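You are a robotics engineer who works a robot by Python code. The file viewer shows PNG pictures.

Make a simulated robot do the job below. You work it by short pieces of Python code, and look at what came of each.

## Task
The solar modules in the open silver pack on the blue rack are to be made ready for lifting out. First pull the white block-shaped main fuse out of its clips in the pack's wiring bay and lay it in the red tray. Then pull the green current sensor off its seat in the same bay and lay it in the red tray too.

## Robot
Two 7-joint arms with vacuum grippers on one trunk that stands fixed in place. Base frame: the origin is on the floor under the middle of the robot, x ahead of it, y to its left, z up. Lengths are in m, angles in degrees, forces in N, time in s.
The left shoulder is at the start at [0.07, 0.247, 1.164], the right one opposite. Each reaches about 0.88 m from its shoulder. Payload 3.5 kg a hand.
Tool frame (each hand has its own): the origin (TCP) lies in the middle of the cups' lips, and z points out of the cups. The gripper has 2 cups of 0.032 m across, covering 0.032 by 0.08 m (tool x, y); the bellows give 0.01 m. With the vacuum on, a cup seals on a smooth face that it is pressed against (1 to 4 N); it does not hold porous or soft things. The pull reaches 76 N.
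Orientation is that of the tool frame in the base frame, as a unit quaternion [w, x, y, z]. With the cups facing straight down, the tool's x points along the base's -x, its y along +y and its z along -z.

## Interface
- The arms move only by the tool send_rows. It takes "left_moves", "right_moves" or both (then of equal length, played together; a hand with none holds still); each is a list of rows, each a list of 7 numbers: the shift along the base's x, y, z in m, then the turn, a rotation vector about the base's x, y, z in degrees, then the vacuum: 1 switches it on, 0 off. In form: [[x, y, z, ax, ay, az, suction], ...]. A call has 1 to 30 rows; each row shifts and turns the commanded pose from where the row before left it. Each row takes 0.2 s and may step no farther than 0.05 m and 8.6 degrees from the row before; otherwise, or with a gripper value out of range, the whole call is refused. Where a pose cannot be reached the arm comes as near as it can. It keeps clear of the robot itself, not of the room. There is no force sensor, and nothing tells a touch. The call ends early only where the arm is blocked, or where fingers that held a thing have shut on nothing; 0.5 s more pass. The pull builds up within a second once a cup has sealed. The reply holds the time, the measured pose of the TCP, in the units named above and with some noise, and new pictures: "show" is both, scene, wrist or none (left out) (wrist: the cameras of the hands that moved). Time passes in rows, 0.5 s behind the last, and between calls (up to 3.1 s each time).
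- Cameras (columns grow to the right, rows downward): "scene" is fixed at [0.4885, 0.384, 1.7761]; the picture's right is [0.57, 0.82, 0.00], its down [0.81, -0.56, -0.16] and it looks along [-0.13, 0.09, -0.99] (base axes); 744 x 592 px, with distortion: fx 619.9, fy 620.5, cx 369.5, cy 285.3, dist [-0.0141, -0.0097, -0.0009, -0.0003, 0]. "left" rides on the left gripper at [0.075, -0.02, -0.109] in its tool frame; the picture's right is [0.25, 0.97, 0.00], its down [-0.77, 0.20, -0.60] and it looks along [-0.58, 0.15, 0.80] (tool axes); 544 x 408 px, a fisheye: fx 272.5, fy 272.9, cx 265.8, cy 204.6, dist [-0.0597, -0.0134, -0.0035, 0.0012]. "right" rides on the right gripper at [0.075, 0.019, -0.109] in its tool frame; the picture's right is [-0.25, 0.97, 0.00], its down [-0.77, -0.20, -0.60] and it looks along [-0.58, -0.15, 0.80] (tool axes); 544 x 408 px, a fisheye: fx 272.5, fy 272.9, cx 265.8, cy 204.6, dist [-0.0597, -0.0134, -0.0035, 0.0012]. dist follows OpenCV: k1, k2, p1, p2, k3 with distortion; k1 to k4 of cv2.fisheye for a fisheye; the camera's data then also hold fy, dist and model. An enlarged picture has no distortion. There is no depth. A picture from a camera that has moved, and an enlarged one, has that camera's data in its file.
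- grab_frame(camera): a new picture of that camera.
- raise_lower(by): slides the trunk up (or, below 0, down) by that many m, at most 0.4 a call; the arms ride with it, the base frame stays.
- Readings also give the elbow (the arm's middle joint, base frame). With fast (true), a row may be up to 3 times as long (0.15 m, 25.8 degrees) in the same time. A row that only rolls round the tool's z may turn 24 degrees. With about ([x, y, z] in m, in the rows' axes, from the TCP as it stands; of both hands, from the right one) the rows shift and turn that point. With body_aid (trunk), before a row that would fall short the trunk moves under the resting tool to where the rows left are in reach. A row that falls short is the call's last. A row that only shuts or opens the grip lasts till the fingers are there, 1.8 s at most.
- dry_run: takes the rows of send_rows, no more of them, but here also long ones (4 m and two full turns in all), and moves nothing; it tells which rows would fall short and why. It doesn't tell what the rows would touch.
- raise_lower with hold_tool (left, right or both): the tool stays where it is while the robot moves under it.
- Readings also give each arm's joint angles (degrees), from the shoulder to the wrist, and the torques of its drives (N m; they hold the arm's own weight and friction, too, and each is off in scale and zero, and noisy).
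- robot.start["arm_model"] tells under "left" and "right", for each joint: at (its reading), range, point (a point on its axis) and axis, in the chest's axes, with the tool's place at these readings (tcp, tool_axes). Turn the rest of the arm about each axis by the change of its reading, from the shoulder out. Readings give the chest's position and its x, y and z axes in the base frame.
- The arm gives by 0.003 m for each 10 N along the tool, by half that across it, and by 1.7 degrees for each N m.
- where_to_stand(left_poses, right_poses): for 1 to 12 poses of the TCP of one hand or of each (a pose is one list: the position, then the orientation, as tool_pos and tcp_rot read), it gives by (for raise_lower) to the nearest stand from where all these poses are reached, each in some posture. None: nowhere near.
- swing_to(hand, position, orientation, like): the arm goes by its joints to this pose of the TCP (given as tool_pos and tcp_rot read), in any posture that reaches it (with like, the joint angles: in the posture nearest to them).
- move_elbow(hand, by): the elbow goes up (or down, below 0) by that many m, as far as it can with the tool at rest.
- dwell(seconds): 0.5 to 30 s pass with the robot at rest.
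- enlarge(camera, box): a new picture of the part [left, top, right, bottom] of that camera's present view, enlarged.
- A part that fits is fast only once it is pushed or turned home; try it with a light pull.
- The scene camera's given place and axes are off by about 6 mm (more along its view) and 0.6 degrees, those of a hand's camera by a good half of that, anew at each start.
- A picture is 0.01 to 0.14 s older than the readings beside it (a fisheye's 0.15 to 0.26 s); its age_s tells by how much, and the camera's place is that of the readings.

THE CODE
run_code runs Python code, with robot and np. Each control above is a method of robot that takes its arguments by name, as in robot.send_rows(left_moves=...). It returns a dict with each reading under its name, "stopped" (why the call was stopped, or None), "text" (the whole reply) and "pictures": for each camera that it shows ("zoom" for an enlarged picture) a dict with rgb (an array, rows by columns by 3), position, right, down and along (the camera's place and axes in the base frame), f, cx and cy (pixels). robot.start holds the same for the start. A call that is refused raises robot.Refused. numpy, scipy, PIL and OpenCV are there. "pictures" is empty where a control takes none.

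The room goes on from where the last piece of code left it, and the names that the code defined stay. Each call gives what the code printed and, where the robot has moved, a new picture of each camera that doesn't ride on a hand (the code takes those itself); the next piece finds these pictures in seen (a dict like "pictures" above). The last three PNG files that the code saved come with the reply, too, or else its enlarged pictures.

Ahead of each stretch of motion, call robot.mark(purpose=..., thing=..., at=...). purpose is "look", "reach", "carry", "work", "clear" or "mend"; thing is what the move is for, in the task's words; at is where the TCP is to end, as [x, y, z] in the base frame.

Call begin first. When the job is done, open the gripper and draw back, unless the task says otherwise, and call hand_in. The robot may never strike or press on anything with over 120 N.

Request:
begin()

```text
The code runs in /workdir/runs/start0.
time_s: 0.0
left_tool_pos: [0.1947, 0.6233, 1.0415]
left_tcp_rot: [0.0, 0.0, 1.0, 0.001]
left_joint angles: [145.4, 17.8, -87.8, 118.3, -42.4, -34.1, -60.4]
left_joint torques: [7.84, -11.3, -4.59, -5.31, -0.12, -0.08, -0.14]
left_elbow: [0.2581, 0.3872, 1.435]
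right_tool_pos: [0.4489, 0.0928, 1.1178]
right_tcp_rot: [0.0, 0.001, 1.0, 0.0]
right_joint angles: [139.1, -10.2, 66.2, 85.4, 59.2, -50.6, 9.4]
right_joint torques: [13.45, 8.78, 3.85, -6.57, -0.05, 0.08, 0.18]
right_elbow: [0.3084, -0.1569, 1.4145]
trunk travel left (down, up): [-0.659, 0.181]
chest position: [-0.0011, 0.0001, 1.1632]
chest axes: [[1.0, 0.0004, -0.0001], [-0.0004, 1.0, -0.0003], [0.0001, 0.0003, 1.0]]
at 0 s; pictures: scene
```

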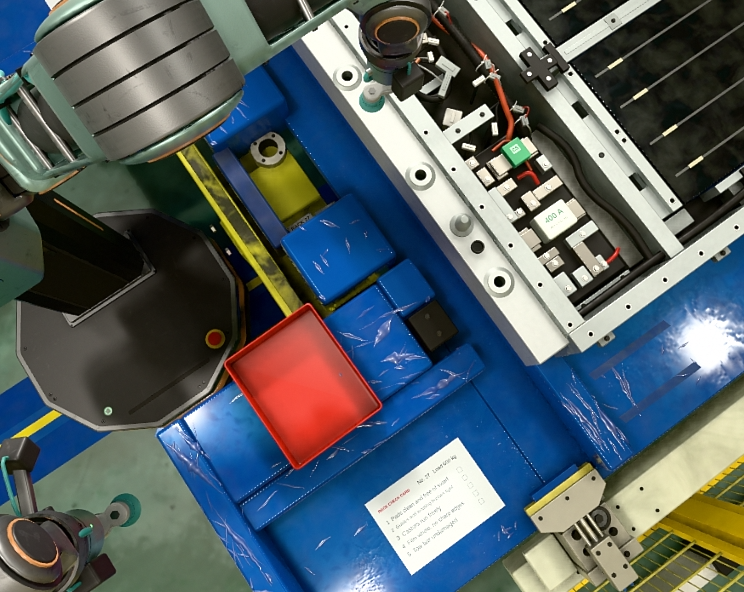

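```python
import json
from PIL import Image
s=robot.start
print({k:v for k,v in s.items() if k not in('pictures','text')})
for k,p in s['pictures'].items(): print(k,{a:b for a,b in p.items() if a!='rgb'})
z=robot.enlarge(camera='scene',box=[450,110,650,310])
print(z['text'])
Image.fromarray(z['pictures']['zoom']['rgb']).save('z0.png')
print({a:b for a,b in z['pictures']['zoom'].items() if a!='rgb'})
r0=robot.grab_frame(camera='right'); l0=robot.grab_frame(camera='left')
Image.fromarray(r0['pictures']['right']['rgb']).save('r0.png')
Image.fromarray(l0['pictures']['left']['rgb']).save('l0.png')
print({a:b for a,b in r0['pictures']['right'].items() if a!='rgb'})
```

```text
{'stopped': None, 'time_s': 0.0, 'left_tool_pos': [0.1947, 0.6233, 1.0415], 'left_tcp_rot': [0.0, 0.0, 1.0, 0.001], 'left_joint angles': [145.4, 17.8, -87.8, 118.3, -42.4, -34.1, -60.4], 'left_joint torques': [7.84, -11.3, -4.59, -5.31, -0.12, -0.08, -0.14], 'left_elbow': [0.2581, 0.3872, 1.435], 'right_tool_pos': [0.4489, 0.0928, 1.1178], 'right_tcp_rot': [0.0, 0.001, 1.0, 0.0], 'right_joint angles': [139.1, -10.2, 66.2, 85.4, 59.2, -50.6, 9.4], 'right_joint torques': [13.45, 8.78, 3.85, -6.57, -0.05, 0.08, 0.18], 'right_elbow': [0.3084, -0.1569, 1.4145], 'trunk travel left (down, up)': [-0.659, 0.181], 'chest position': [-0.0011, 0.0001, 1.1632], 'chest axes': [[1.0, 0.0004, -0.0001], [-0.0004, 1.0, -0.0003], [0.0001, 0.0003, 1.0]], 'arm_model': {'left': {'at': [145.43, 17.81, -87.84, 118.26, -42.35, -34.14, -60.43], 'range': [[-66.0, 170.0], [-23.0, 147.0], [-147.0, 147.0], [2.0, 144.0], [-84.0, 84.0], [-115.0, 115.0], [-172.0, 172.0]], 'point': [[0.0699, 0.1739, 0.0001], [0.0699, 0.2464, 0.0001], [0.1278, 0.2792, 0.0842], [0.2584, 0.3852, 0.2718], [0.1735, 0.5851, 0.1326], [0.195, 0.623, 0.0683], [0.195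, 0.6231, 0.0133]], 'axis': [[0.0, -1.0, -0.0003], [-0.8234, -0.0001, 0.5674], [-0.5402, -0.3057, -0.7841], [-0.8294, 0.0357, 0.5575], [0.4084, 0.7197, 0.5615], [0.8698, -0.4935, -0.0001], [-0.0001, -0.0002, 1.0]], 'slides': [False, False, False, False, False, False, False], 'tcp': [0.195, 0.6231, -0.1217], 'tool_axes': [[-1.0, -0.0001, -0.0001], [-0.0001, 1.0, 0.0002], [0.0001, 0.0002, -1.0]]}, 'right': {'at': [139.07, -10.16, 66.24, 85.36, 59.18, -50.57, 9.37], 'range': [[-66.0, 170.0], [-23.0, 147.0], [-147.0, 147.0], [2.0, 144.0], [-84.0, 84.0], [-115.0, 115.0], [-172.0, 172.0]], 'point': [[0.0699, -0.1745, 0.0], [0.0699, -0.247, 0.0], [0.139, -0.2281, 0.0797], [0.3064, -0.1561, 0.2538], [0.3899, 0.0807, 0.1948], [0.4491, 0.0906, 0.1454], [0.4491, 0.0907, 0.0904]], 'axis': [[0.0, -1.0, -0.0003], [0.7556, 0.0002, -0.655], [0.6447, 0.1761, 0.7438], [-0.7381, 0.3964, 0.5459], [-0.6266, -0.1027, -0.7726], [0.1633, -0.9866, -0.0013], [0.0001, 0.0013, -1.0]], 'slides': [False, False, False, False, False, False, False], 'tcp': [0.4491, 0.0908, -0.0446], 'tool_axes': [[-1.0, -0.0004, -0.0001], [-0.0004, 1.0, 0.0013], [0.0001, 0.0013, -1.0]]}}}
scene {'position': array([0.4885, 0.384 , 1.7761]), 'right': array([0.5723, 0.82  , 0.    ]), 'down': array([ 0.8089, -0.5645, -0.1642]), 'along': array([-0.1347,  0.094 , -0.9864]), 'f': 619.9, 'cx': 369.5, 'cy': 285.3, 'fy': 620.5, 'dist': array([-0.0141, -0.0097, -0.0009, -0.0003,  0.    ]), 'model': 'radial', 'age_s': 0.073}
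right {'position': array([0.3752, 0.1114, 1.2277]), 'right': array([ 2.51e-01,  9.68e-01, -2.00e-04]), 'down': array([ 0.7715, -0.1999,  0.604 ]), 'along': array([ 0.5847, -0.1518, -0.797 ]), 'f': 272.5, 'cx': 265.8, 'cy': 204.6, 'fy': 272.9, 'dist': array([-0.0597, -0.0134, -0.0035,  0.0012]), 'model': 'fisheye', 'age_s': 0.221}
left {'position': array([0.12  , 0.6044, 1.1493]), 'right': array([-0.2537,  0.9673,  0.0011]), 'down': array([0.7705, 0.2014, 0.6048]), 'along': array([ 0.5847,  0.1542, -0.7964]), 'f': 272.5, 'cx': 265.8, 'cy': 204.6, 'fy': 272.9, 'dist': array([-0.0597, -0.0134, -0.0035,  0.0012]), 'model': 'fisheye', 'age_s': 0.179}
2.94 times; it has an f, cx and cy of its own
{'position': array([0.4885, 0.384 , 1.7761]), 'right': array([0.5723, 0.82  , 0.    ]), 'down': array([ 0.8089, -0.5645, -0.1642]), 'along': array([-0.1347,  0.094 , -0.9864]), 'f': 1823.1, 'cx': -161.0, 'cy': 516.8, 'age_s': 0.073}
{'position': array([0.3752, 0.1114, 1.2277]), 'right': array([ 2.51e-01,  9.68e-01, -2.00e-04]), 'down': array([ 0.7715, -0.1999,  0.604 ]), 'along': array([ 0.5847, -0.1518, -0.797 ]), 'f': 272.5, 'cx': 265.8, 'cy': 204.6, 'fy': 272.9, 'dist': array([-0.0597, -0.0134, -0.0035,  0.0012]), 'model': 'fisheye', 'age_s': 0.221}
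at 0 s; pictures: z0.png, r0.png, l0.png
```

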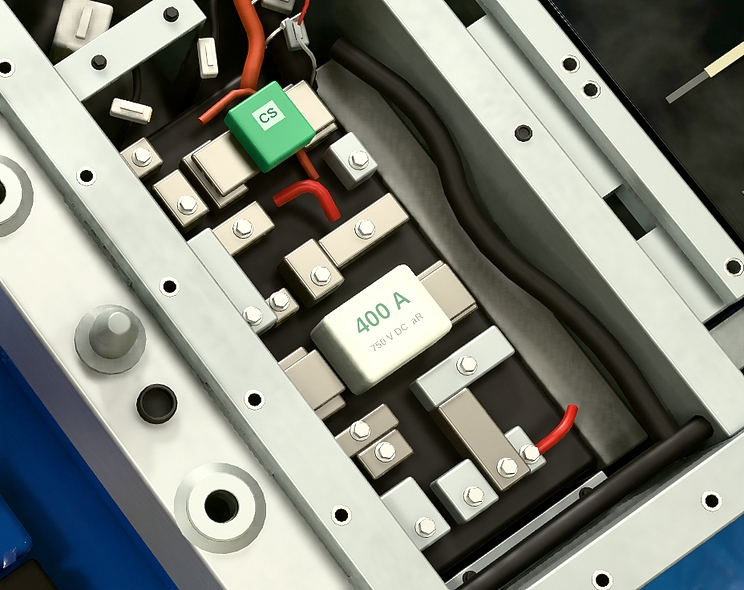

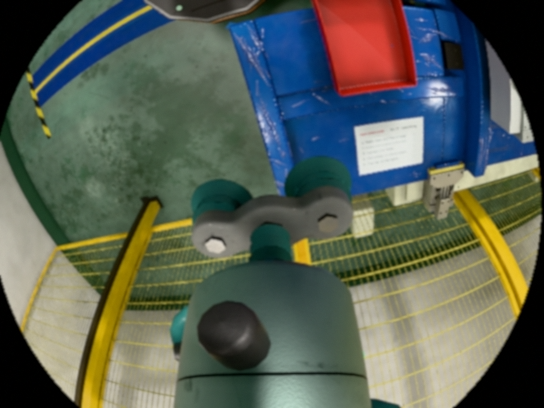

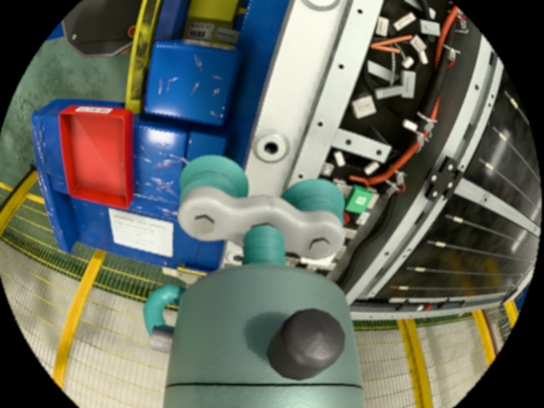

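```python
import cv2
def ray(p,u,v):
    f=p['f']; fy=p.get('fy',f)
    K=np.array([[f,0,p['cx']],[0,fy,p['cy']],[0,0,1.]])
    pt=np.array([[[u,v]]],float)
    m=p.get('model')
    if m=='fisheye': n=cv2.fisheye.undistortPoints(pt,K,np.array(p['dist'],float))[0,0]
    elif m: n=cv2.undistortPoints(pt,K,np.array(p['dist'],float))[0,0]
    else: n=np.array([(u-p['cx'])/f,(v-p['cy'])/fy])
    d=n[0]*np.array(p['right'])+n[1]*np.array(p['down'])+np.array(p['along'])
    return np.array(p['position'],float), d/np.linalg.norm(d)
def onz(p,u,v,z):
    o,d=ray(p,u,v); return o+d*(z-o[2])/d[2]
def tri(*obs):
    A=np.zeros((3,3));b=np.zeros(3);R=[]
    for p,u,v in obs:
        o,d=ray(p,u,v);M=np.eye(3)-np.outer(d,d);A+=M;b+=M@o;R.append((o,M))
    x=np.linalg.solve(A,b)
    return x,[float(np.linalg.norm(M@(x-o))) for o,M in R]
def proj(p,X):
    X=np.array(X,float)-p['position']
    c=np.array([X@p['right'],X@p['down'],X@p['along']])
    f=p['f']; fy=p.get('fy',f)
    K=np.array([[f,0,p['cx']],[0,fy,p['cy']],[0,0,1.]])
    m=p.get('model')
    if m=='fisheye': return cv2.fisheye.projectPoints(c.reshape(1,1,3),np.zeros(3),np.zeros(3),K,np.array(p['dist'],float))[0].ravel()
    if m: return cv2.projectPoints(c.reshape(1,1,3),np.zeros(3),np.zeros(3),K,np.array(p['dist'],float))[0].ravel()
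    return np.array([f*c[0]/c[2]+p['cx'],fy*c[1]/c[2]+p['cy']])
def zoom(cam,box,name):
    z=robot.enlarge(camera=cam,box=box)['pictures']['zoom']
    Image.fromarray(z['rgb']).save(name); print(name,z['rgb'].shape,z['f'],z['cx'],z['cy']); return z
S0=s['pictures']['scene']; L0=l0['pictures']['left']; R0=r0['pictures']['right']; Z0=z['pictures']['zoom']
ZL1=zoom('left',[310,130,410,230],'zl1.png')
ZS1=zoom('scene',[470,110,570,210],'zs1.png')
ZS2=zoom('scene',[505,170,605,270],'zs2.png')
```

```text
zl1.png (544, 544, 3) 1189.6 -195.9 400.0
zs1.png (590, 744, 3) 3649.4 -515.9 1033.0
zs2.png (590, 744, 3) 3652.5 -723.3 679.8
at 0 s; pictures: zl1.png, zs1.png, zs2.png
```

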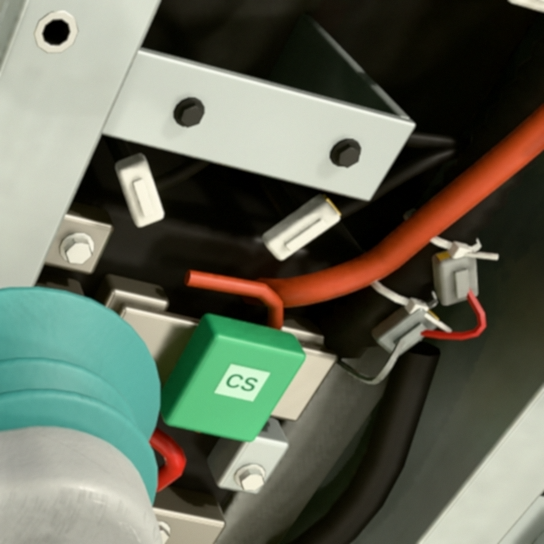

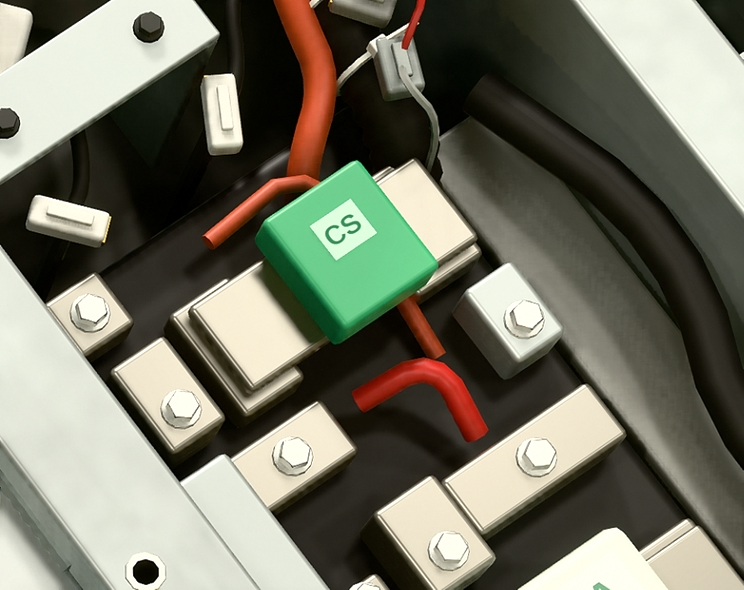

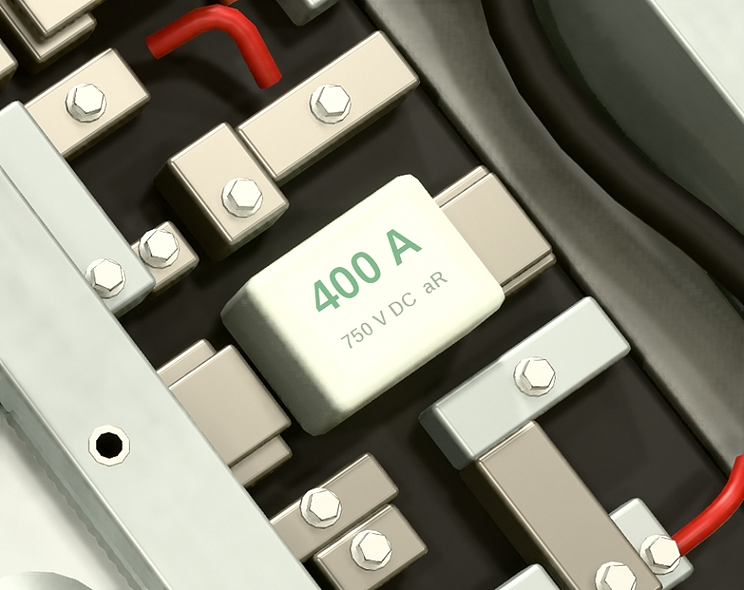

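```python
for n,a,b in [('cs',(343,229),(241,382)),('bb1',(148,25),(345,153)),('bb2',(6,122),(188,112)),('b3',(89,311),(77,248)),('b4',(526,318),(250,479))]:
    print(n,*[np.round(x,4) for x in tri((ZS1,*a),(ZL1,*b))])
print('hole',tri((Z0,86,176),(ZL1,56,32)),tri((Z0,5,67),(ZL1,56,32)))
ZS3=zoom('scene',[205,285,405,485],'zs3.png')
ZL2=zoom('left',[30,85,170,225],'zl2.png')
ZR2=zoom('right',[295,0,435,120],'zr2.png')
```

```text
cs [0.3097 0.7988 0.8308] [0.0052 0.0052]
bb1 [0.2297 0.7932 0.8243] [0.0053 0.0053]
bb2 [0.2301 0.7448 0.8209] [0.0047 0.0047]
b3 [0.2855 0.735  0.8104] [0.0049 0.0049]
b4 [0.3565 0.8302 0.8182] [0.0055 0.0055]
hole (array([0.25360347, 0.73717596, 0.69905591]), [0.0029680185557939445, 0.002968018555793844]) (array([0.21026799, 0.69196386, 0.84413653]), [0.0043376494437721205, 0.00433764944377179])
zs3.png (590, 744, 3) 1824.6 562.3 0.6
zl2.png (544, 544, 3) 441.2 707.6 425.8
zr2.png (544, 544, 3) 504.6 -49.4 707.2
at 0 s; pictures: zs3.png, zl2.png, zr2.png
```

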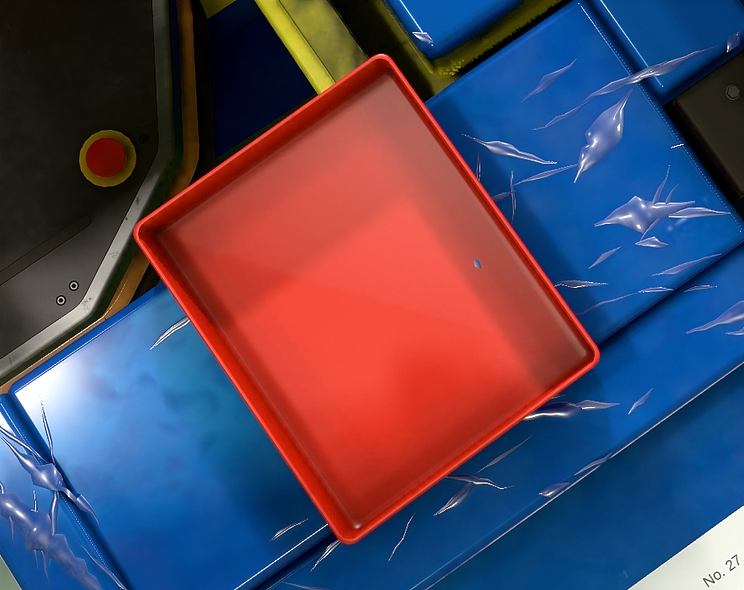

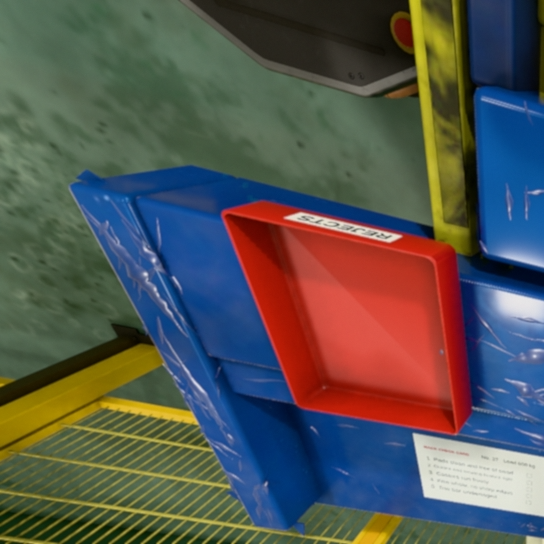

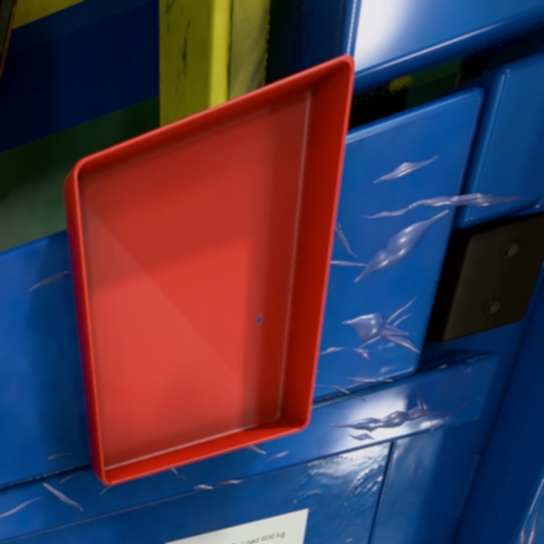

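```python
T=[('ll',(137,231),(224,214),(78,162)),('lh',(383,56),(440,257),(351,58)),('hl',(347,542),(300,405),(107,483)),('hh',(598,357),(454,432),(307,427)),('speck',(477,264),(442,352),(260,319))]
for n,a,b,c in T:
    print(n,*[np.round(x,4) for x in tri((ZS3,*a),(ZL2,*b),(ZR2,*c))],*[np.round(x,4) for x in tri((ZL2,*b),(ZR2,*c))])
for zz in (0.82,0.83,0.84):
    print(zz,[np.round(onz(ZS2,*q,zz),4) for q in [(247,280),(411,172),(508,303),(338,417)]])
    print(zz,[np.round(onz(ZS1,*q,zz),4) for q in [(264,222),(358,159),(439,265),(342,332)]])
ZL3=zoom('left',[160,130,360,330],'zl3.png')
ZS4=zoom('scene',[310,0,470,140],'zs4.png')
ZS5=zoom('scene',[0,430,180,592],'zs5.png')
```

```text
ll [0.3129 0.2136 0.7277] [0.0057 0.0021 0.0044] [0.3109 0.2173 0.729 ] [0.0006 0.0006]
lh [0.3086 0.3874 0.7192] [0.0078 0.0041 0.0054] [0.3066 0.3923 0.72  ] [0.0015 0.0015]
hl [0.5253 0.2175 0.7257] [0.0064 0.0029 0.0055] [0.5233 0.2215 0.7267] [0.0024 0.0024]
hh [0.5215 0.3891 0.7277] [0.0058 0.0038 0.0054] [0.5193 0.3923 0.7288] [0.0032 0.0032]
speck [0.438  0.3624 0.6844] [0.0067 0.0033 0.0049] [0.4361 0.3664 0.6853] [0.0017 0.0017]
0.82 [array([0.4182, 0.7529, 0.82  ]), array([0.4196, 0.8078, 0.82  ]), array([0.4636, 0.8068, 0.82  ]), array([0.4624, 0.7498, 0.82  ])]
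0.82 [array([0.2951, 0.7813, 0.82  ]), array([0.2953, 0.8136, 0.82  ]), array([0.3326, 0.8133, 0.82  ]), array([0.3328, 0.7797, 0.82  ])]
0.83 [array([0.4189, 0.749 , 0.83  ]), array([0.4203, 0.8034, 0.83  ]), array([0.4639, 0.8023, 0.83  ]), array([0.4627, 0.746 , 0.83  ])]
0.83 [array([0.2971, 0.7771, 0.83  ]), array([0.2973, 0.8091, 0.83  ]), array([0.3343, 0.8088, 0.83  ]), array([0.3344, 0.7756, 0.83  ])]
0.84 [array([0.4197, 0.7452, 0.84  ]), array([0.421, 0.799, 0.84 ]), array([0.4641, 0.7979, 0.84  ]), array([0.4629, 0.7422, 0.84  ])]
0.84 [array([0.2991, 0.7729, 0.84  ]), array([0.2993, 0.8046, 0.84  ]), array([0.3359, 0.8043, 0.84  ]), array([0.336 , 0.7714, 0.84  ])]
zl3.png (544, 544, 3) 633.4 289.8 195.6
zs4.png (590, 744, 3) 2601.0 285.6 1199.0
zs5.png (590, 744, 3) 2206.5 1375.9 -516.2
at 0 s; pictures: zl3.png, zs4.png, zs5.png
```

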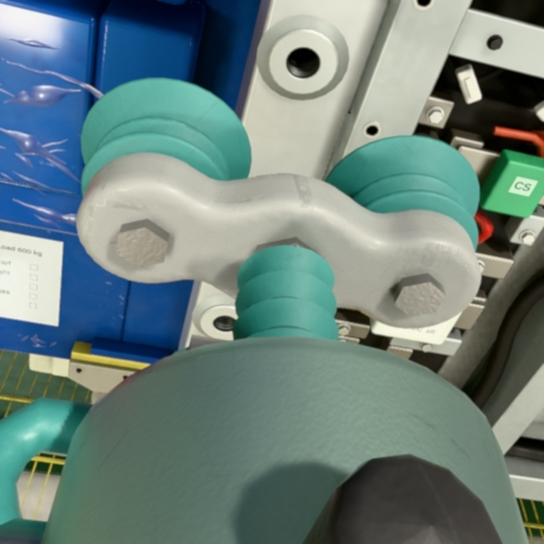

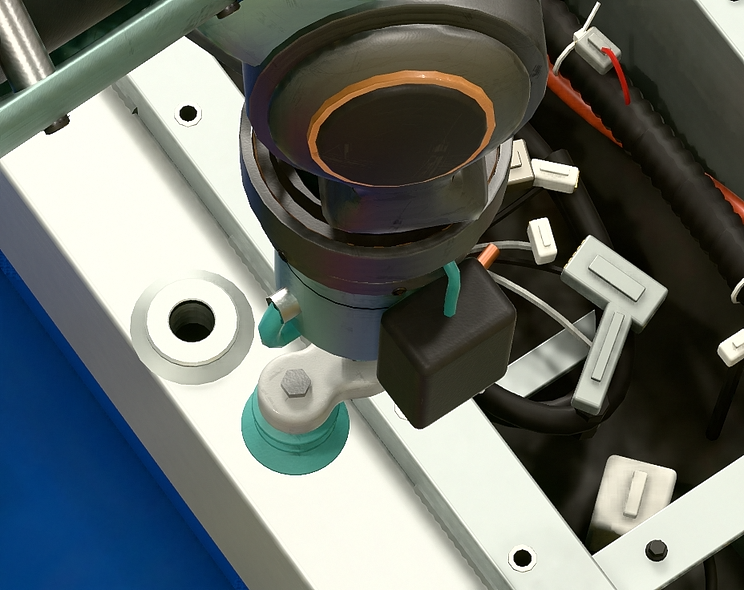

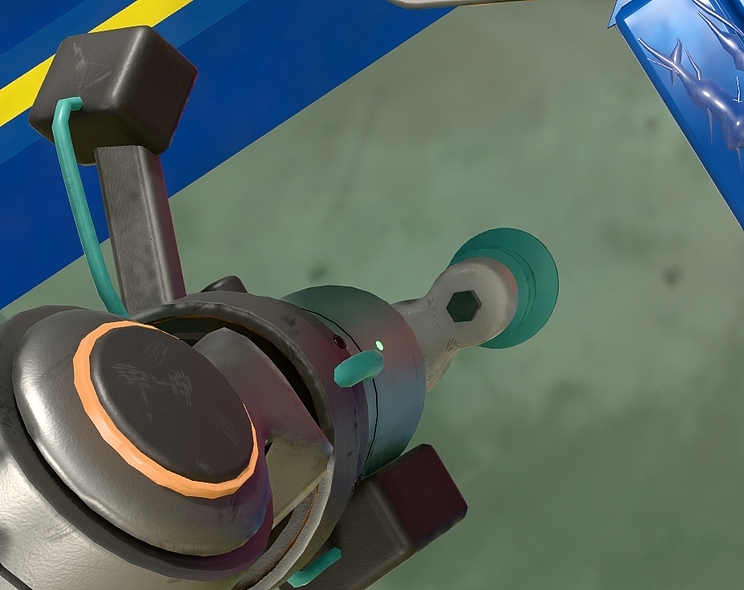

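```python
from scipy.spatial.transform import Rotation as Rot
Rdown=Rot.from_quat([0,1,0,0])
def quat(yaw):
    q=(Rot.from_euler('z',yaw,degrees=True)*Rdown).as_quat(); return [float(q[3]),float(q[0]),float(q[1]),float(q[2])]
def tcp_for(p,yaw,cup):
    ty=Rot.from_euler('z',yaw,degrees=True).apply([0,1,0]); return np.array(p)-cup*0.024*ty
F=np.array([0.439,0.778,0.83]); C=np.array([0.313,0.797,0.83])
cur=np.array(s['left_tool_pos'])
for yaw,cup in [(0,-1),(0,1),(-30,1),(-45,1),(-60,1),(-90,1),(45,-1),(90,-1)]:
    t=tcp_for(F,yaw,cup)
    w=robot.where_to_stand(left_poses=[list(map(float,t))+quat(yaw),list(map(float,t+[0,0,0.08]))+quat(yaw),[0.42,0.30,0.72]+quat(yaw)])
    d=robot.dry_run(left_moves=[list(map(float,t+[0,0,0.08]-cur))+[0,0,yaw,0],[0,0,-0.085,0,0,0,0]])
    print(yaw,cup,np.round(t,3),w['text'],'|',d['text'])
```

```text
0 -1 [0.439 0.802 0.83 ] by: None | every row is in reach
0 1 [0.439 0.754 0.83 ] by: -0.1 | every row is in reach
-30 1 [0.427 0.757 0.83 ] by: -0.1 | every row is in reach
-45 1 [0.422 0.761 0.83 ] by: -0.1 | every row is in reach
-60 1 [0.418 0.766 0.83 ] by: -0.1 | every row is in reach
-90 1 [0.415 0.778 0.83 ] by: -0.1 | every row is in reach
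45 -1 [0.422 0.795 0.83 ] by: -0.1 | every row is in reach
90 -1 [0.415 0.778 0.83 ] by: -0.1 | every row is in reach
at 0 s; pictures: scene
```

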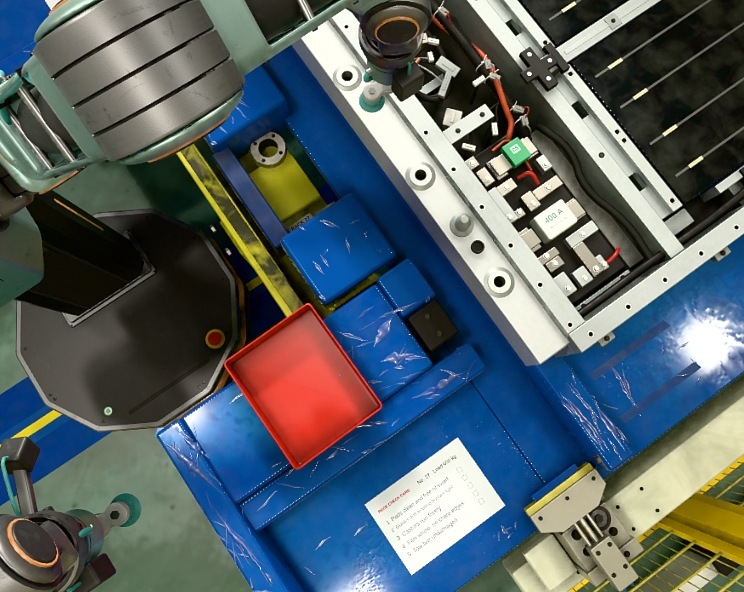

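```python
ZL4=zoom('left',[172,140,262,230],'zl4.png')
ZL5=zoom('left',[270,160,360,250],'zl5.png')
ZS6=zoom('scene',[400,130,660,390],'zs6.png')
```

```text
zl4.png (544, 544, 3) 1526.5 565.5 391.4
zl5.png (544, 544, 3) 1544.7 -23.7 269.0
zs6.png (590, 744, 3) 1401.6 7.4 351.9
at 0 s; pictures: zl4.png, zl5.png, zs6.png
```

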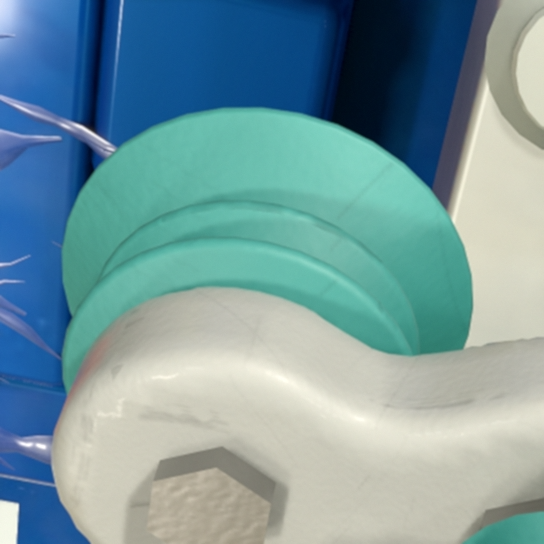

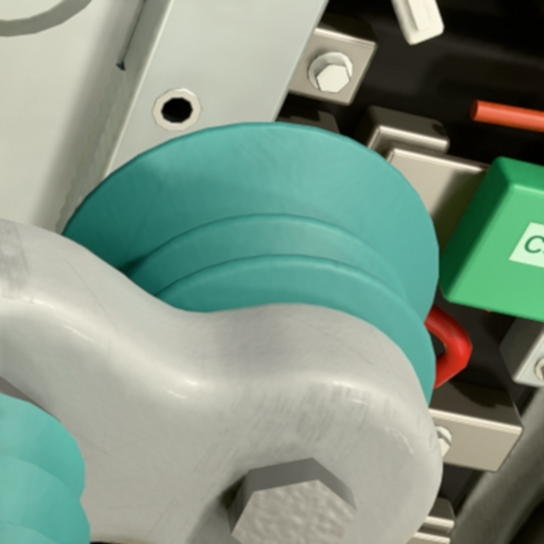

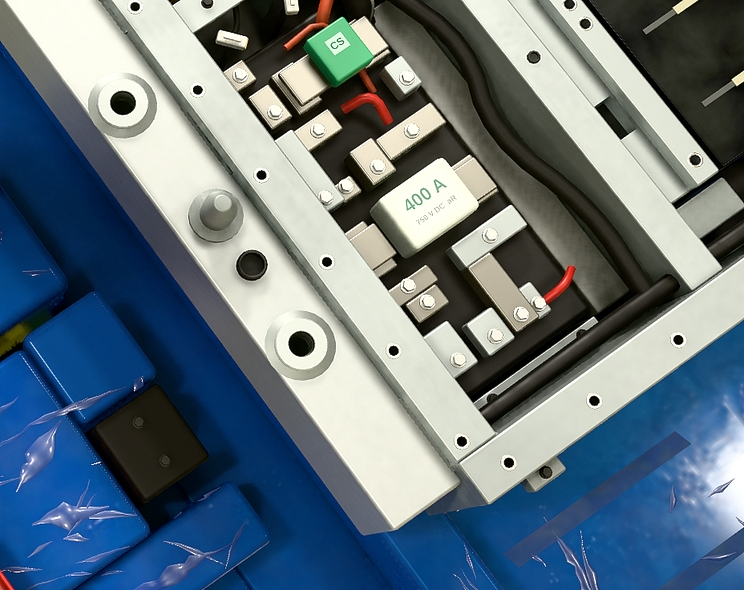

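```python
from scipy.optimize import least_squares
def pose(r,h='left'):
    q=r[h+'_tcp_rot']; return np.array(r[h+'_tool_pos']),Rot.from_quat([q[1],q[2],q[3],q[0]])
cupA=[(72,312),(63,270),(66,228),(83,188),(116,152),(160,122),(215,108),(272,108),(330,121),(385,149),(430,188),(459,234),(473,283),(471,325)]
cupB=[(63,231),(82,201),(115,169),(160,143),(215,126),(275,122),(335,132),(385,158),(420,195),(437,240),(438,285)]
P0,Q0=pose(s)
for z_,pts in((ZL4,cupA),(ZL5,cupB)):
    X=np.array([Q0.inv().apply(onz(z_,u,v,P0[2])-P0) for u,v in pts])
    r=least_squares(lambda c:np.hypot(X[:,0]-c[0],X[:,1]-c[1])-c[2],[0,0,0.016]); print(r.x,np.abs(r.fun).max(),z_['position'],z_['along'])
def ortho(p,z,x0,x1,y0,y1,res=0.0005):
    xs=np.arange(x0,x1,res); ys=np.arange(y0,y1,res)
    Xg,Yg=np.meshgrid(xs,ys,indexing='ij')
    D=np.stack([Xg,Yg,np.full_like(Xg,z)],-1)-p['position']
    u=p['f']*(D@p['right'])/(D@p['along'])+p['cx']; v=p['f']*(D@p['down'])/(D@p['along'])+p['cy']
    im=cv2.remap(p['rgb'],u.astype('f4'),v.astype('f4'),cv2.INTER_LINEAR)
    st=0.02 if res>0.0003 else 0.01
    for x in np.arange(np.ceil(x0/st)*st,x1,st):
        i=int(round((x-x0)/res)); cv2.line(im,(0,i),(8,i),(255,255,0),1); cv2.putText(im,'%.2f'%x,(10,i+4),0,0.35,(255,0,255),1)
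    for y in np.arange(np.ceil(y0/st)*st,y1,st):
        j=int(round((y-y0)/res)); cv2.line(im,(j,0),(j,8),(255,255,0),1); cv2.putText(im,'%.2f'%y,(j-12,20),0,0.35,(255,0,255),1)
    return im
Image.fromarray(ortho(Z0,0.83,0.22,0.58,0.62,0.96)).save('o1.png')
print(tri((ZS6,197,90),(ZL5,177,109)),tri((ZS6,122,102),(ZL3,303,62)))
```

```text
[-0.00052447 -0.02483309  0.01718774] 0.000178789844054731 [0.12   0.6044 1.1493] [ 0.5847  0.1542 -0.7964]
[-0.00052685  0.02520641  0.01724257] 8.83700480903242e-05 [0.12   0.6044 1.1493] [ 0.5847  0.1542 -0.7964]
(array([0.28555362, 0.69088753, 0.84633414]), [0.004672395220572134, 0.004672395220571892]) (array([0.26074368, 0.64535797, 0.83493119]), [0.0039519472383482525, 0.003951947238348398])
at 0 s; pictures: o1.png
```

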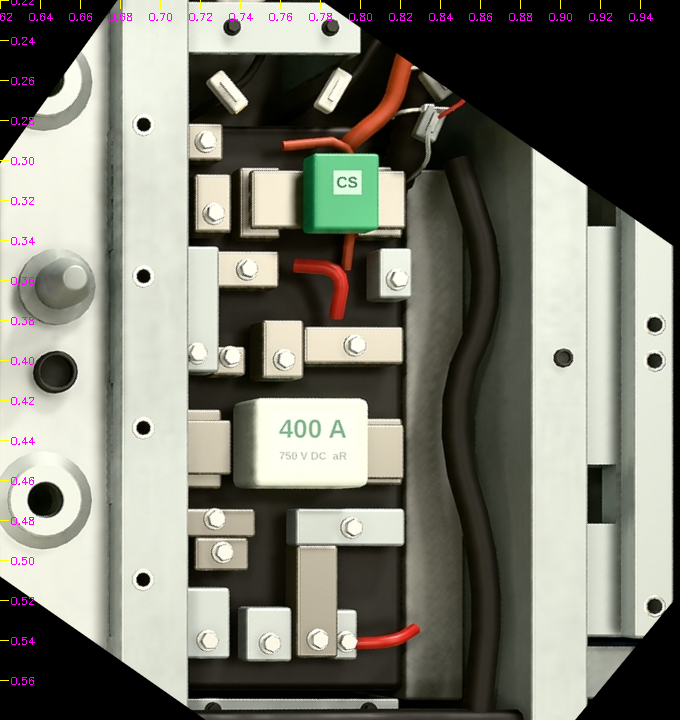

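```python
AM=s['arm_model']['left']
def fk(q,chest=(0,0,1.1632),full=False):
    R=Rot.identity(); t=np.zeros(3); pts=[];axs=[]
    for i in range(7):
        p=np.array(AM['point'][i]); a=np.array(AM['axis'][i])
        pts.append(R.apply(p)+t+chest); axs.append(R.apply(a))
        Ri=Rot.from_rotvec(a*np.radians(q[i]-AM['at'][i]))
        t=R.apply(p-Ri.apply(p))+t; R=R*Ri
    tcp=R.apply(AM['tcp'])+t+chest; Rt=R*Rot.from_matrix(np.array(AM['tool_axes']).T)
    return (tcp,Rt,np.array(pts),np.array(axs)) if full else (tcp,Rt)
def ik(t,yaw,cz,q0=AM['at']):
    Rt=Rot.from_euler('z',yaw,degrees=True)*Rdown
    def f(q):
        p,R=fk(q,(0,0,cz)); return np.r_[(p-t)*1000,(R*Rt.inv()).as_rotvec()*300,(q-np.array(q0))*0.003]
    rg=np.array(AM['range']); r=least_squares(f,q0,bounds=(rg[:,0],rg[:,1])); return np.round(r.x,1),np.round(np.linalg.norm(r.fun[:6]),2)
for cz in (1.163,1.113,1.063):
    for yaw,cup in [(0,-1),(-35,1),(30,-1)]:
        print(cz,yaw,cup,*ik(tcp_for(F,yaw,cup),yaw,cz))
    print(cz,'tray',*ik(np.array([0.45,0.28,0.72]),-35,cz),*ik(np.array([0.37,0.28,0.705]),0,cz))
```

```text
1.163 0 -1 [ 94.   56.3  -9.6  29.7 -13.3 -62.  -44.8] 0.0
1.163 -35 1 [105.6  47.8 -37.   50.7 -36.3 -44.7 -61.4] 0.0
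1.163 30 -1 [100.3  56.  -15.2  37.3 -12.6 -57.8 -16.4] 0.0
1.163 tray [101.5 -18.5 -29.3 106.7 -32.4   3.2 -25.1] 0.0 [100.1 -16.4 -24.1 118.7 -27.7  15.9   3.5] 0.0
1.113 0 -1 [106.7  54.8 -21.5  36.2 -16.8 -62.4 -42.3] 0.0
1.113 -35 1 [114.1  45.7 -43.5  54.7 -37.7 -47.  -61.6] 0.0
1.113 30 -1 [111.8  54.2 -25.1  42.8 -13.7 -59.1 -15.9] 0.0
1.113 tray [108.5 -20.5 -31.  112.2 -35.7   0.6 -26.8] 0.0 [107.1 -19.6 -27.4 124.9 -32.8  13.5   1.6] 0.0
1.063 0 -1 [116.1  53.  -29.1  39.5 -18.  -64.9 -41.6] 0.0
1.063 -35 1 [121.5  43.8 -48.1  56.9 -38.5 -50.7 -61.8] 0.0
1.063 30 -1 [120.7  52.1 -31.8  45.8 -13.7 -62.  -16.2] 0.0
1.063 tray [115.5 -22.5 -32.9 116.6 -39.1  -3.2 -28.2] 0.0 [114.1 -22.8 -31.  130.2 -37.9   9.5  -0.6] 0.0
at 0 s; pictures: none, as the robot has not moved
```

```python
def ease(n):
    t=np.linspace(0,1,n+1); return 0.5-0.5*np.cos(np.pi*t)
def line_rows(d,yaw,vac,n):
    e=np.diff(ease(n)); return [[float(d[0]*k),float(d[1]*k),float(d[2]*k),0,0,float(yaw*k),vac] for k in e]
def show(r):
    print('t',r['time_s'],'stopped',r['stopped']); P,Q=pose(r)
    print('pos',P,'rot',np.round((Q*Rdown.inv()).as_rotvec(degrees=True),2)); print('q',r['left_joint angles'],'tau',r['left_joint torques'],'chest',r['chest position'])
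F=np.array([0.438,0.776,0.832])
H1=tcp_for(F,-35,1)+[0,0,0.085]
rows=line_rows(H1-P0,-35,0,11)
print(robot.dry_run(left_moves=rows)['text'])
robot.mark(purpose='reach',thing='white block-shaped main fuse',at=[float(x) for x in tcp_for(F,-35,1)])
r1=robot.send_rows(left_moves=rows,show='wrist'); print(r1['text']); show(r1); print(H1)
L1=robot.grab_frame(camera='left')['pictures']['left']; Image.fromarray(L1['rgb']).save('l1.png')
print(proj(L1,F),proj(L1,C))
```

```text
every row is in reach
time_s: 2.6
left_tool_pos: [0.4239, 0.7556, 0.9167]
left_tcp_rot: [0.0, 0.3, 0.954, 0.001]
left_joint angles: [119.0, 43.3, -49.2, 57.1, -41.5, -47.9, -59.6]
left_joint torques: [14.34, -10.66, -2.88, -6.24, -0.06, -0.01, -0.15]
left_elbow: [0.2904, 0.5089, 1.2631]
right_tool_pos: [0.4492, 0.0932, 1.1176]
right_tcp_rot: [0.0, 0.001, 1.0, 0.0]
right_joint angles: [139.1, -10.2, 66.2, 85.3, 59.2, -50.6, 9.4]
right_joint torques: [13.2, 7.51, 3.59, -6.12, -0.05, 0.01, 0.04]
right_elbow: [0.3078, -0.1546, 1.4155]
left joints allow a turn about the tool's z of: [150.0, -330.0]
trunk travel left (down, up): [-0.659, 0.181]
chest position: [-0.0009, 0.0002, 1.1632]
chest axes: [[1.0, 0.0, -0.0003], [0.0, 1.0, -0.0003], [0.0003, 0.0003, 1.0]]
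t 2.6 stopped None
pos [0.4239 0.7556 0.9167] rot [  0.12   0.   -34.91]
q [119.0, 43.3, -49.2, 57.1, -41.5, -47.9, -59.6] tau [14.34, -10.66, -2.88, -6.24, -0.06, -0.01, -0.15] chest [-0.0009, 0.0002, 1.1632]
[0.42423417 0.75634035 0.917     ]
[294.11232789 140.74285041] [262.66060435 -15.46945509]
at 3 s; pictures: scene, l1.png
```

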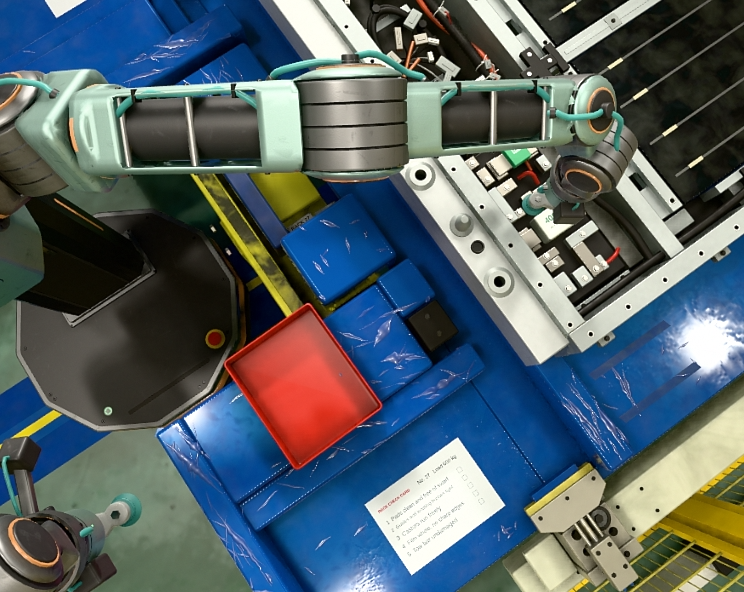

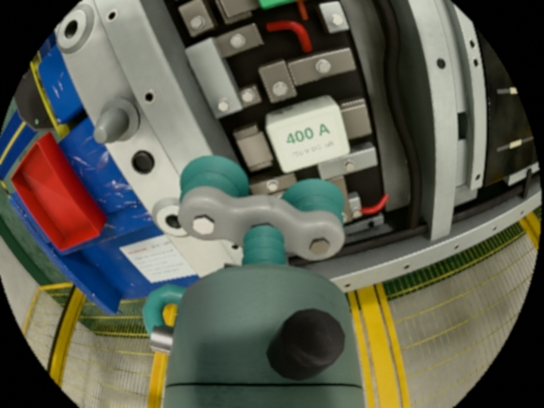

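```python
ZA=zoom('left',[225,45,385,205],'za.png')
ZB=zoom('left',[130,0,360,130],'zb.png')
ZC=zoom('left',[10,0,200,260],'zc.png')
for z_ in (L1,ZA,ZB,ZC): print(z_['position'],z_['along'],z_['right'])
```

```text
za.png (544, 544, 3) 712.3 131.8 542.7
zb.png (544, 544, 3) 417.5 335.4 583.2
zc.png (544, 544, 3) 216.5 464.1 464.1
[0.351  0.7844 1.0252] [ 0.5663 -0.2084 -0.7975] [0.3495 0.937  0.0034]
[0.351  0.7844 1.0252] [ 0.5663 -0.2084 -0.7975] [0.3495 0.937  0.0034]
[0.351  0.7844 1.0252] [ 0.5663 -0.2084 -0.7975] [0.3495 0.937  0.0034]
[0.351  0.7844 1.0252] [ 0.5663 -0.2084 -0.7975] [0.3495 0.937  0.0034]
at 3 s; pictures: za.png, zb.png, zc.png
```

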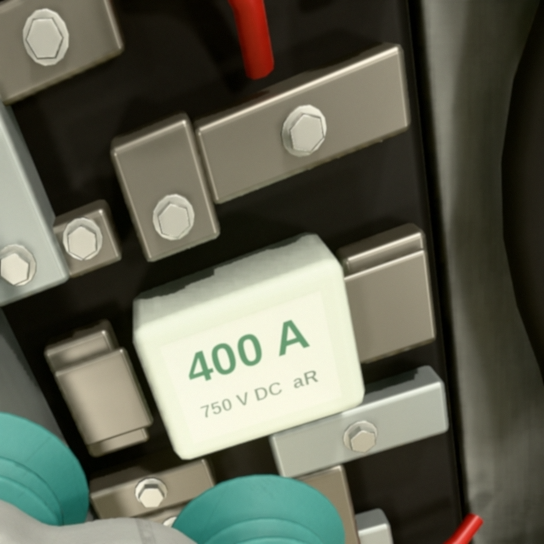

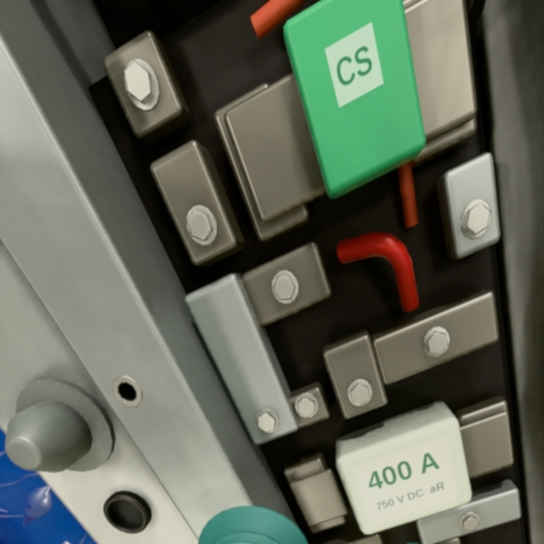

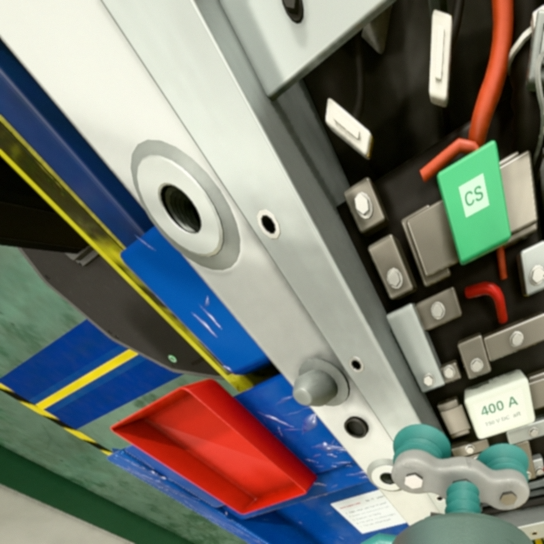

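```python
ZS7=zoom('scene',[490,155,590,255],'zs7.png')
```

```text
zs7.png (590, 744, 3) 3652.5 -634.7 768.3
at 3 s; pictures: zs7.png
```

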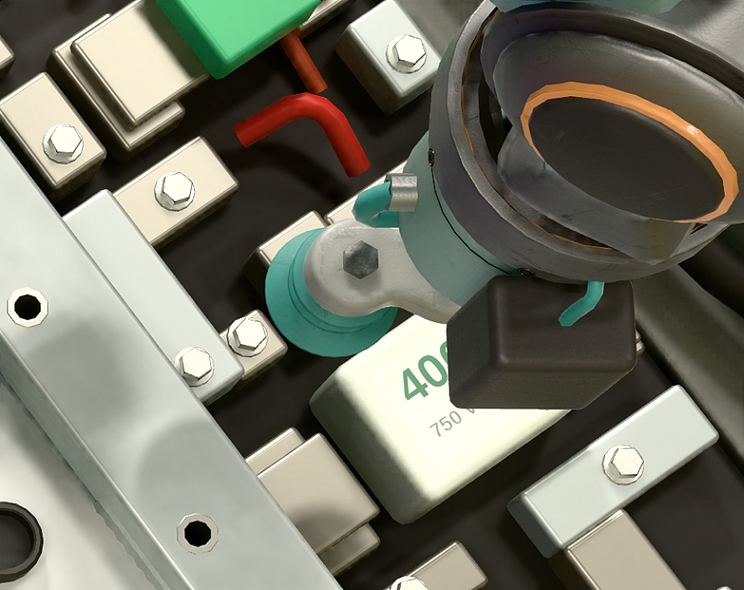

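```python
# views: name -> (camera, tool pose at which it was taken)
P1,Q1=pose(r1); PR,QR=pose(s,'right')
views={'S':('scene',None),'L0':('left',Q0),'L1':('left',Q1),'R0':('right',QR)}
pts={
 'cs':[('S',ZS1,343,229),('L0',ZL1,241,382),('L1',ZB,354.5,65)],
 'bb1':[('S',ZS1,148,25),('L0',ZL1,345,153)],
 'bb2':[('S',ZS1,6,122),('L0',ZL1,188,112)],
 'b3':[('S',ZS1,90,311),('L0',ZL1,77,249),('L1',ZB,138,81)],
 'b4':[('S',ZS1,527,318),('L0',ZL1,251,480),('L1',ZB,478,217)],
 'h1':[('S',Z0,86,176),('L0',ZL5,177,109),('L1',ZC,268,223)],
 'h0':[('S',Z0,5,67),('L0',ZL1,56,32)],
 'h2':[('S',ZS7,28,307),('L1',ZB,127,390)],
 'b5':[('S',ZS2,87,102),('L1',ZA,44,37)],
 'b6':[('S',ZS2,332,103),('L1',ZA,306,132)],
 'b7':[('S',ZS2,243,197),('L1',ZA,173,218)],
 'b8':[('S',ZS2,161,246),('L1',ZA,81,240)],
 'b9':[('S',ZS2,106,276),('L1',ZA,15,267)],
 'b10':[('S',ZS2,536,375),('L1',ZA,362,438)],
 'b11':[('S',ZS2,321,507),('L1',ZA,151,494)],
 'b12':[('S',ZS1,182,408),('L1',ZB,199,224)],
 'f0a':[('S',ZS2,345,278),('L1',ZA,224.5,358)],
 'f0b':[('S',ZS2,367,263),('L1',ZA,250,351)],
 'fD':[('S',ZS2,396,310),('L1',ZA,259,394)],
 'speck':[('S',ZS3,477,264),('L0',ZL2,442,352),('R0',ZR2,260,319)],
 'tll':[('S',ZS3,137,231),('L0',ZL2,224,214),('R0',ZR2,78,162),('L1',ZC,113,428)],
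 'thl':[('S',ZS3,347,542),('L0',ZL2,300,405),('R0',ZR2,107,483),('L1',ZC,239,513)],
 'thh':[('S',ZS3,598,357),('L0',ZL2,454,432),('R0',ZR2,307,427)],
}
cups=[('L0',ZL4,cupA,P0,Q0,-1,True),('L0',ZL5,cupB,P0,Q0,1,True),
      ('S',ZS7,[(283,246),(270,267),(265,292),(270,318),(285,340),(308,354),(335,358),(362,351),(385,333),(395,316)],P1,Q1,-1,False),
      ('S',ZS4,[(248,401),(242,422),(246,445),(262,465),(292,475),(322,468),(343,448),(350,424),(346,404)],P0,Q0,-1,False),
      ('S',ZS5,[(458,249),(478,233),(502,228),(530,237),(551,260),(559,290),(551,322),(530,342),(500,349)],PR,QR,1,False)]
def corr(v,p,x,vn,noview=False):
    cam,Q=views[v]; i={'scene':0,'left':6,'right':12}[cam]
    dt=x[i:i+3]; dr=x[i+3:i+6]
    if Q is not None:
        dt=Q.apply(dt); dr=Q.apply(dr)
        if not noview and v in vn:
            j=20+6*vn.index(v); dt=dt+x[j:j+3]; dr=dr+x[j+3:j+6]
    R=Rot.from_rotvec(dr); q=dict(p); q['position']=p['position']+dt
    for k in('right','down','along'): q[k]=R.apply(p[k])
    return q
def bundle():
    vn=[v for v in views if v!='S']; names=list(pts); n0=20+6*len(vn)
    x0=np.r_[np.zeros(n0),np.concatenate([tri(*[(p,u,v) for _,p,u,v in pts[n]])[0] for n in names])]
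    def f(x,rep=False):
        r=[x[0:3]/0.006,x[3:6]/np.radians(0.5),x[6:9]/0.003,x[9:12]/np.radians(0.3),x[12:15]/0.003,x[15:18]/np.radians(0.3),[x[18]/0.001,x[19]/0.001]]
        for k in range(len(vn)): r+= [x[20+6*k:23+6*k]/0.0003,x[23+6*k:26+6*k]/np.radians(0.08)]
        for k,n in enumerate(names):
            X=x[n0+3*k:n0+3*k+3]; es=[]
            for v,p,u,w in pts[n]:
                e=proj(corr(v,p,x,vn),X)-[u,w]; r.append(e/(3 if n[0]=='t' else 1.2)); es.append(np.round(e,1))
            if rep: print(n,np.round(X,4),*es)
        for v,p,uv,P,Q,c,own in cups:
            q=corr(v,p,x,vn,own); e=[]
            for u,w in uv:
                o,d=ray(q,u,w); o=Q.inv().apply(o-P); d=Q.inv().apply(d); X=o+d*(-0.0005+x[19]-o[2])/d[2]
                e.append(np.hypot(X[0],X[1]-c*0.024)-0.016-x[18])
            r.append(np.array(e)/(0.0004 if own else 0.0008))
            if rep: print('cup',v,np.round(np.abs(e).max(),5))
        return np.concatenate(r)
    r=least_squares(f,x0,x_scale=0.001); f(r.x,True); print(np.round(r.x[:n0],4))
    sd=np.sqrt(np.diag(np.linalg.inv(r.jac.T@r.jac)))
    print({n:np.round(sd[n0+3*k:n0+3*k+3],4).tolist() for k,n in enumerate(names) if n in('cs','f0a','speck')})
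    return r.x,vn
BX,VN=bundle()
```

```text
cs [0.3113 0.8047 0.8318] [0.6 1. ] [-0.2 -0. ] [-0.2 -0.8]
bb1 [0.2312 0.7986 0.8257] [-0.  0.] [0.1 0. ]
bb2 [0.2317 0.7492 0.8246] [-0.8  0.7] [1.1 0.4]
b3 [0.2868 0.7398 0.8147] [-0.6 -0.8] [-0.   0.2] [0.4 0.5]
b4 [0.3582 0.8369 0.8196] [ 0.5 -0.7] [-0.9 -0.3] [-0.1  0.1]
h1 [0.2865 0.6957 0.8502] [ 0.2 -0.3] [ 0.  -0.1] [-0.1  0.4]
h0 [0.2119 0.6956 0.8498] [-0.4  0.2] [0.2 0.1]
h2 [0.3613 0.696  0.8504] [-0. -0.] [0. 0.]
b5 [0.3527 0.7615 0.8145] [-0.1 -0.1] [0.1 0.1]
b6 [0.3922 0.8145 0.821 ] [0.9 0.1] [-0.8 -0.4]
b7 [0.3996 0.7777 0.8215] [0.3 0.1] [-0.3 -0.2]
b8 [0.3973 0.7525 0.8172] [-0.3 -0.1] [0.3 0.2]
b9 [0.3963 0.7335 0.8217] [0.8 0.4] [-0.7 -0.5]
b10 [0.4844 0.8142 0.8186] [-0.1  0. ] [0.1 0. ]
b11 [0.4803 0.7434 0.8196] [0.3 0. ] [-0.3 -0.2]
b12 [0.3254 0.7413 0.8224] [-0.4 -0.5] [0.3 0.5]
f0a [0.4344 0.7801 0.8373] [0.3 0. ] [-0.3 -0.2]
f0b [0.4345 0.7871 0.8382] [0.2 0. ] [-0.2 -0.1]
fD [0.449  0.7865 0.8358] [-0.4  0. ] [0.4 0.2]
speck [0.4425 0.3674 0.679 ] [-0.1 -0.1] [0.1 0.3] [-0.2 -0. ]
tll [0.3164 0.2178 0.7212] [-2.  -1.7] [ 1.3 -1.3] [1.3 2.3] [-0.7  1.9]
thl [0.5297 0.2217 0.722 ] [-0.5 -0.3] [-0.9  1.1] [-0.2 -1.1] [3.2 1.2]
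thh [0.5267 0.3946 0.7228] [-0.6  0.4] [1.4 2. ] [-0.5 -1.1]
cup L0 0.00026
cup L0 0.0002
cup S 0.00075
cup S 0.00085
cup S 0.001
[-0.0013 -0.0009  0.0019  0.0114 -0.0035  0.0033 -0.0024  0.0001  0.0039
 -0.0028 -0.0046 -0.0035 -0.0024 -0.0005  0.0019  0.0021 -0.0034  0.0005
  0.0004 -0.0006  0.0001  0.0001  0.      0.0009 -0.0004 -0.0001 -0.0002
 -0.0003 -0.0001 -0.0012  0.0008  0.0004  0.     -0.     -0.     -0.0002
 -0.0002 -0.    ]
{'cs': [0.0004, 0.0006, 0.0014], 'f0a': [0.0004, 0.0005, 0.0013], 'speck': [0.0011, 0.0009, 0.0029]}
at 3 s; pictures: none, as the robot has not moved
```

```python
def cc(v,p): return corr(v,p,BX,VN)
a=ortho(cc('L1',ZA),0.837,0.39,0.49,0.70,0.87,0.00025); b=ortho(cc('S',ZS2),0.837,0.39,0.49,0.70,0.87,0.00025)
Image.fromarray(np.vstack([a,b])).save('o2.png')
a=ortho(cc('L1',ZC),0.8318,0.28,0.355,0.72,0.88,0.00025); b=ortho(cc('S',ZS1),0.8318,0.28,0.355,0.72,0.88,0.00025); c=ortho(cc('L0',ZL1),0.8318,0.28,0.355,0.72,0.88,0.00025)
Image.fromarray(np.vstack([a,b,c])).save('o3.png')
for n,a,b in [('blade+ far',(ZS2,553,248),(ZA,436,339)),('blade+ near',(ZS2,492,173),(ZA,423,249)),('clip+ near',(ZS2,485,166),(ZA,420,230)),('blade- far',(ZS2,290,428),(ZA,150,424)),('blade- near',(ZS2,232,345),(ZA,121,349)),('clip- near',(ZS2,206,339),(ZA,107,328)),
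  ('sens blade',(ZS1,253,388),(ZB,266,219)),('sens blade2',(ZS1,194,309),(ZB,227,111)),('sens seat',(ZS1,247,411),(ZB,260,238)),('sens blade+',(ZS1,476,238),(ZB,473,116)),('pin',(Z0,119,321),(ZB,24,452))]:
    print(n,*[np.round(x,4) for x in tri((cc('S',a[0]),*a[1:]),(cc('L1',b[0]),*b[1:]))])
```

```text
blade+ far [0.4588 0.84   0.8186] [0.0001 0.0001]
blade+ near [0.4323 0.84   0.8167] [0.0003 0.0003]
clip+ near [0.4291 0.8417 0.8114] [0.0008 0.0008]
blade- far [0.4578 0.7513 0.815 ] [0.0002 0.0002]
blade- near [0.4304 0.7517 0.8166] [0.0003 0.0003]
clip- near [0.4248 0.7492 0.8109] [0.0001 0.0001]
sens blade [0.3311 0.7638 0.815 ] [0.0004 0.0004]
sens blade2 [0.3029 0.7637 0.8158] [0.0002 0.0002]
sens seat [0.3352 0.759  0.8134] [0.0003 0.0003]
sens blade+ [0.3322 0.8388 0.8206] [0.0003 0.0003]
pin [0.3643 0.657  0.8698] [0.0005 0.0005]
at 3 s; pictures: o2.png, o3.png
```

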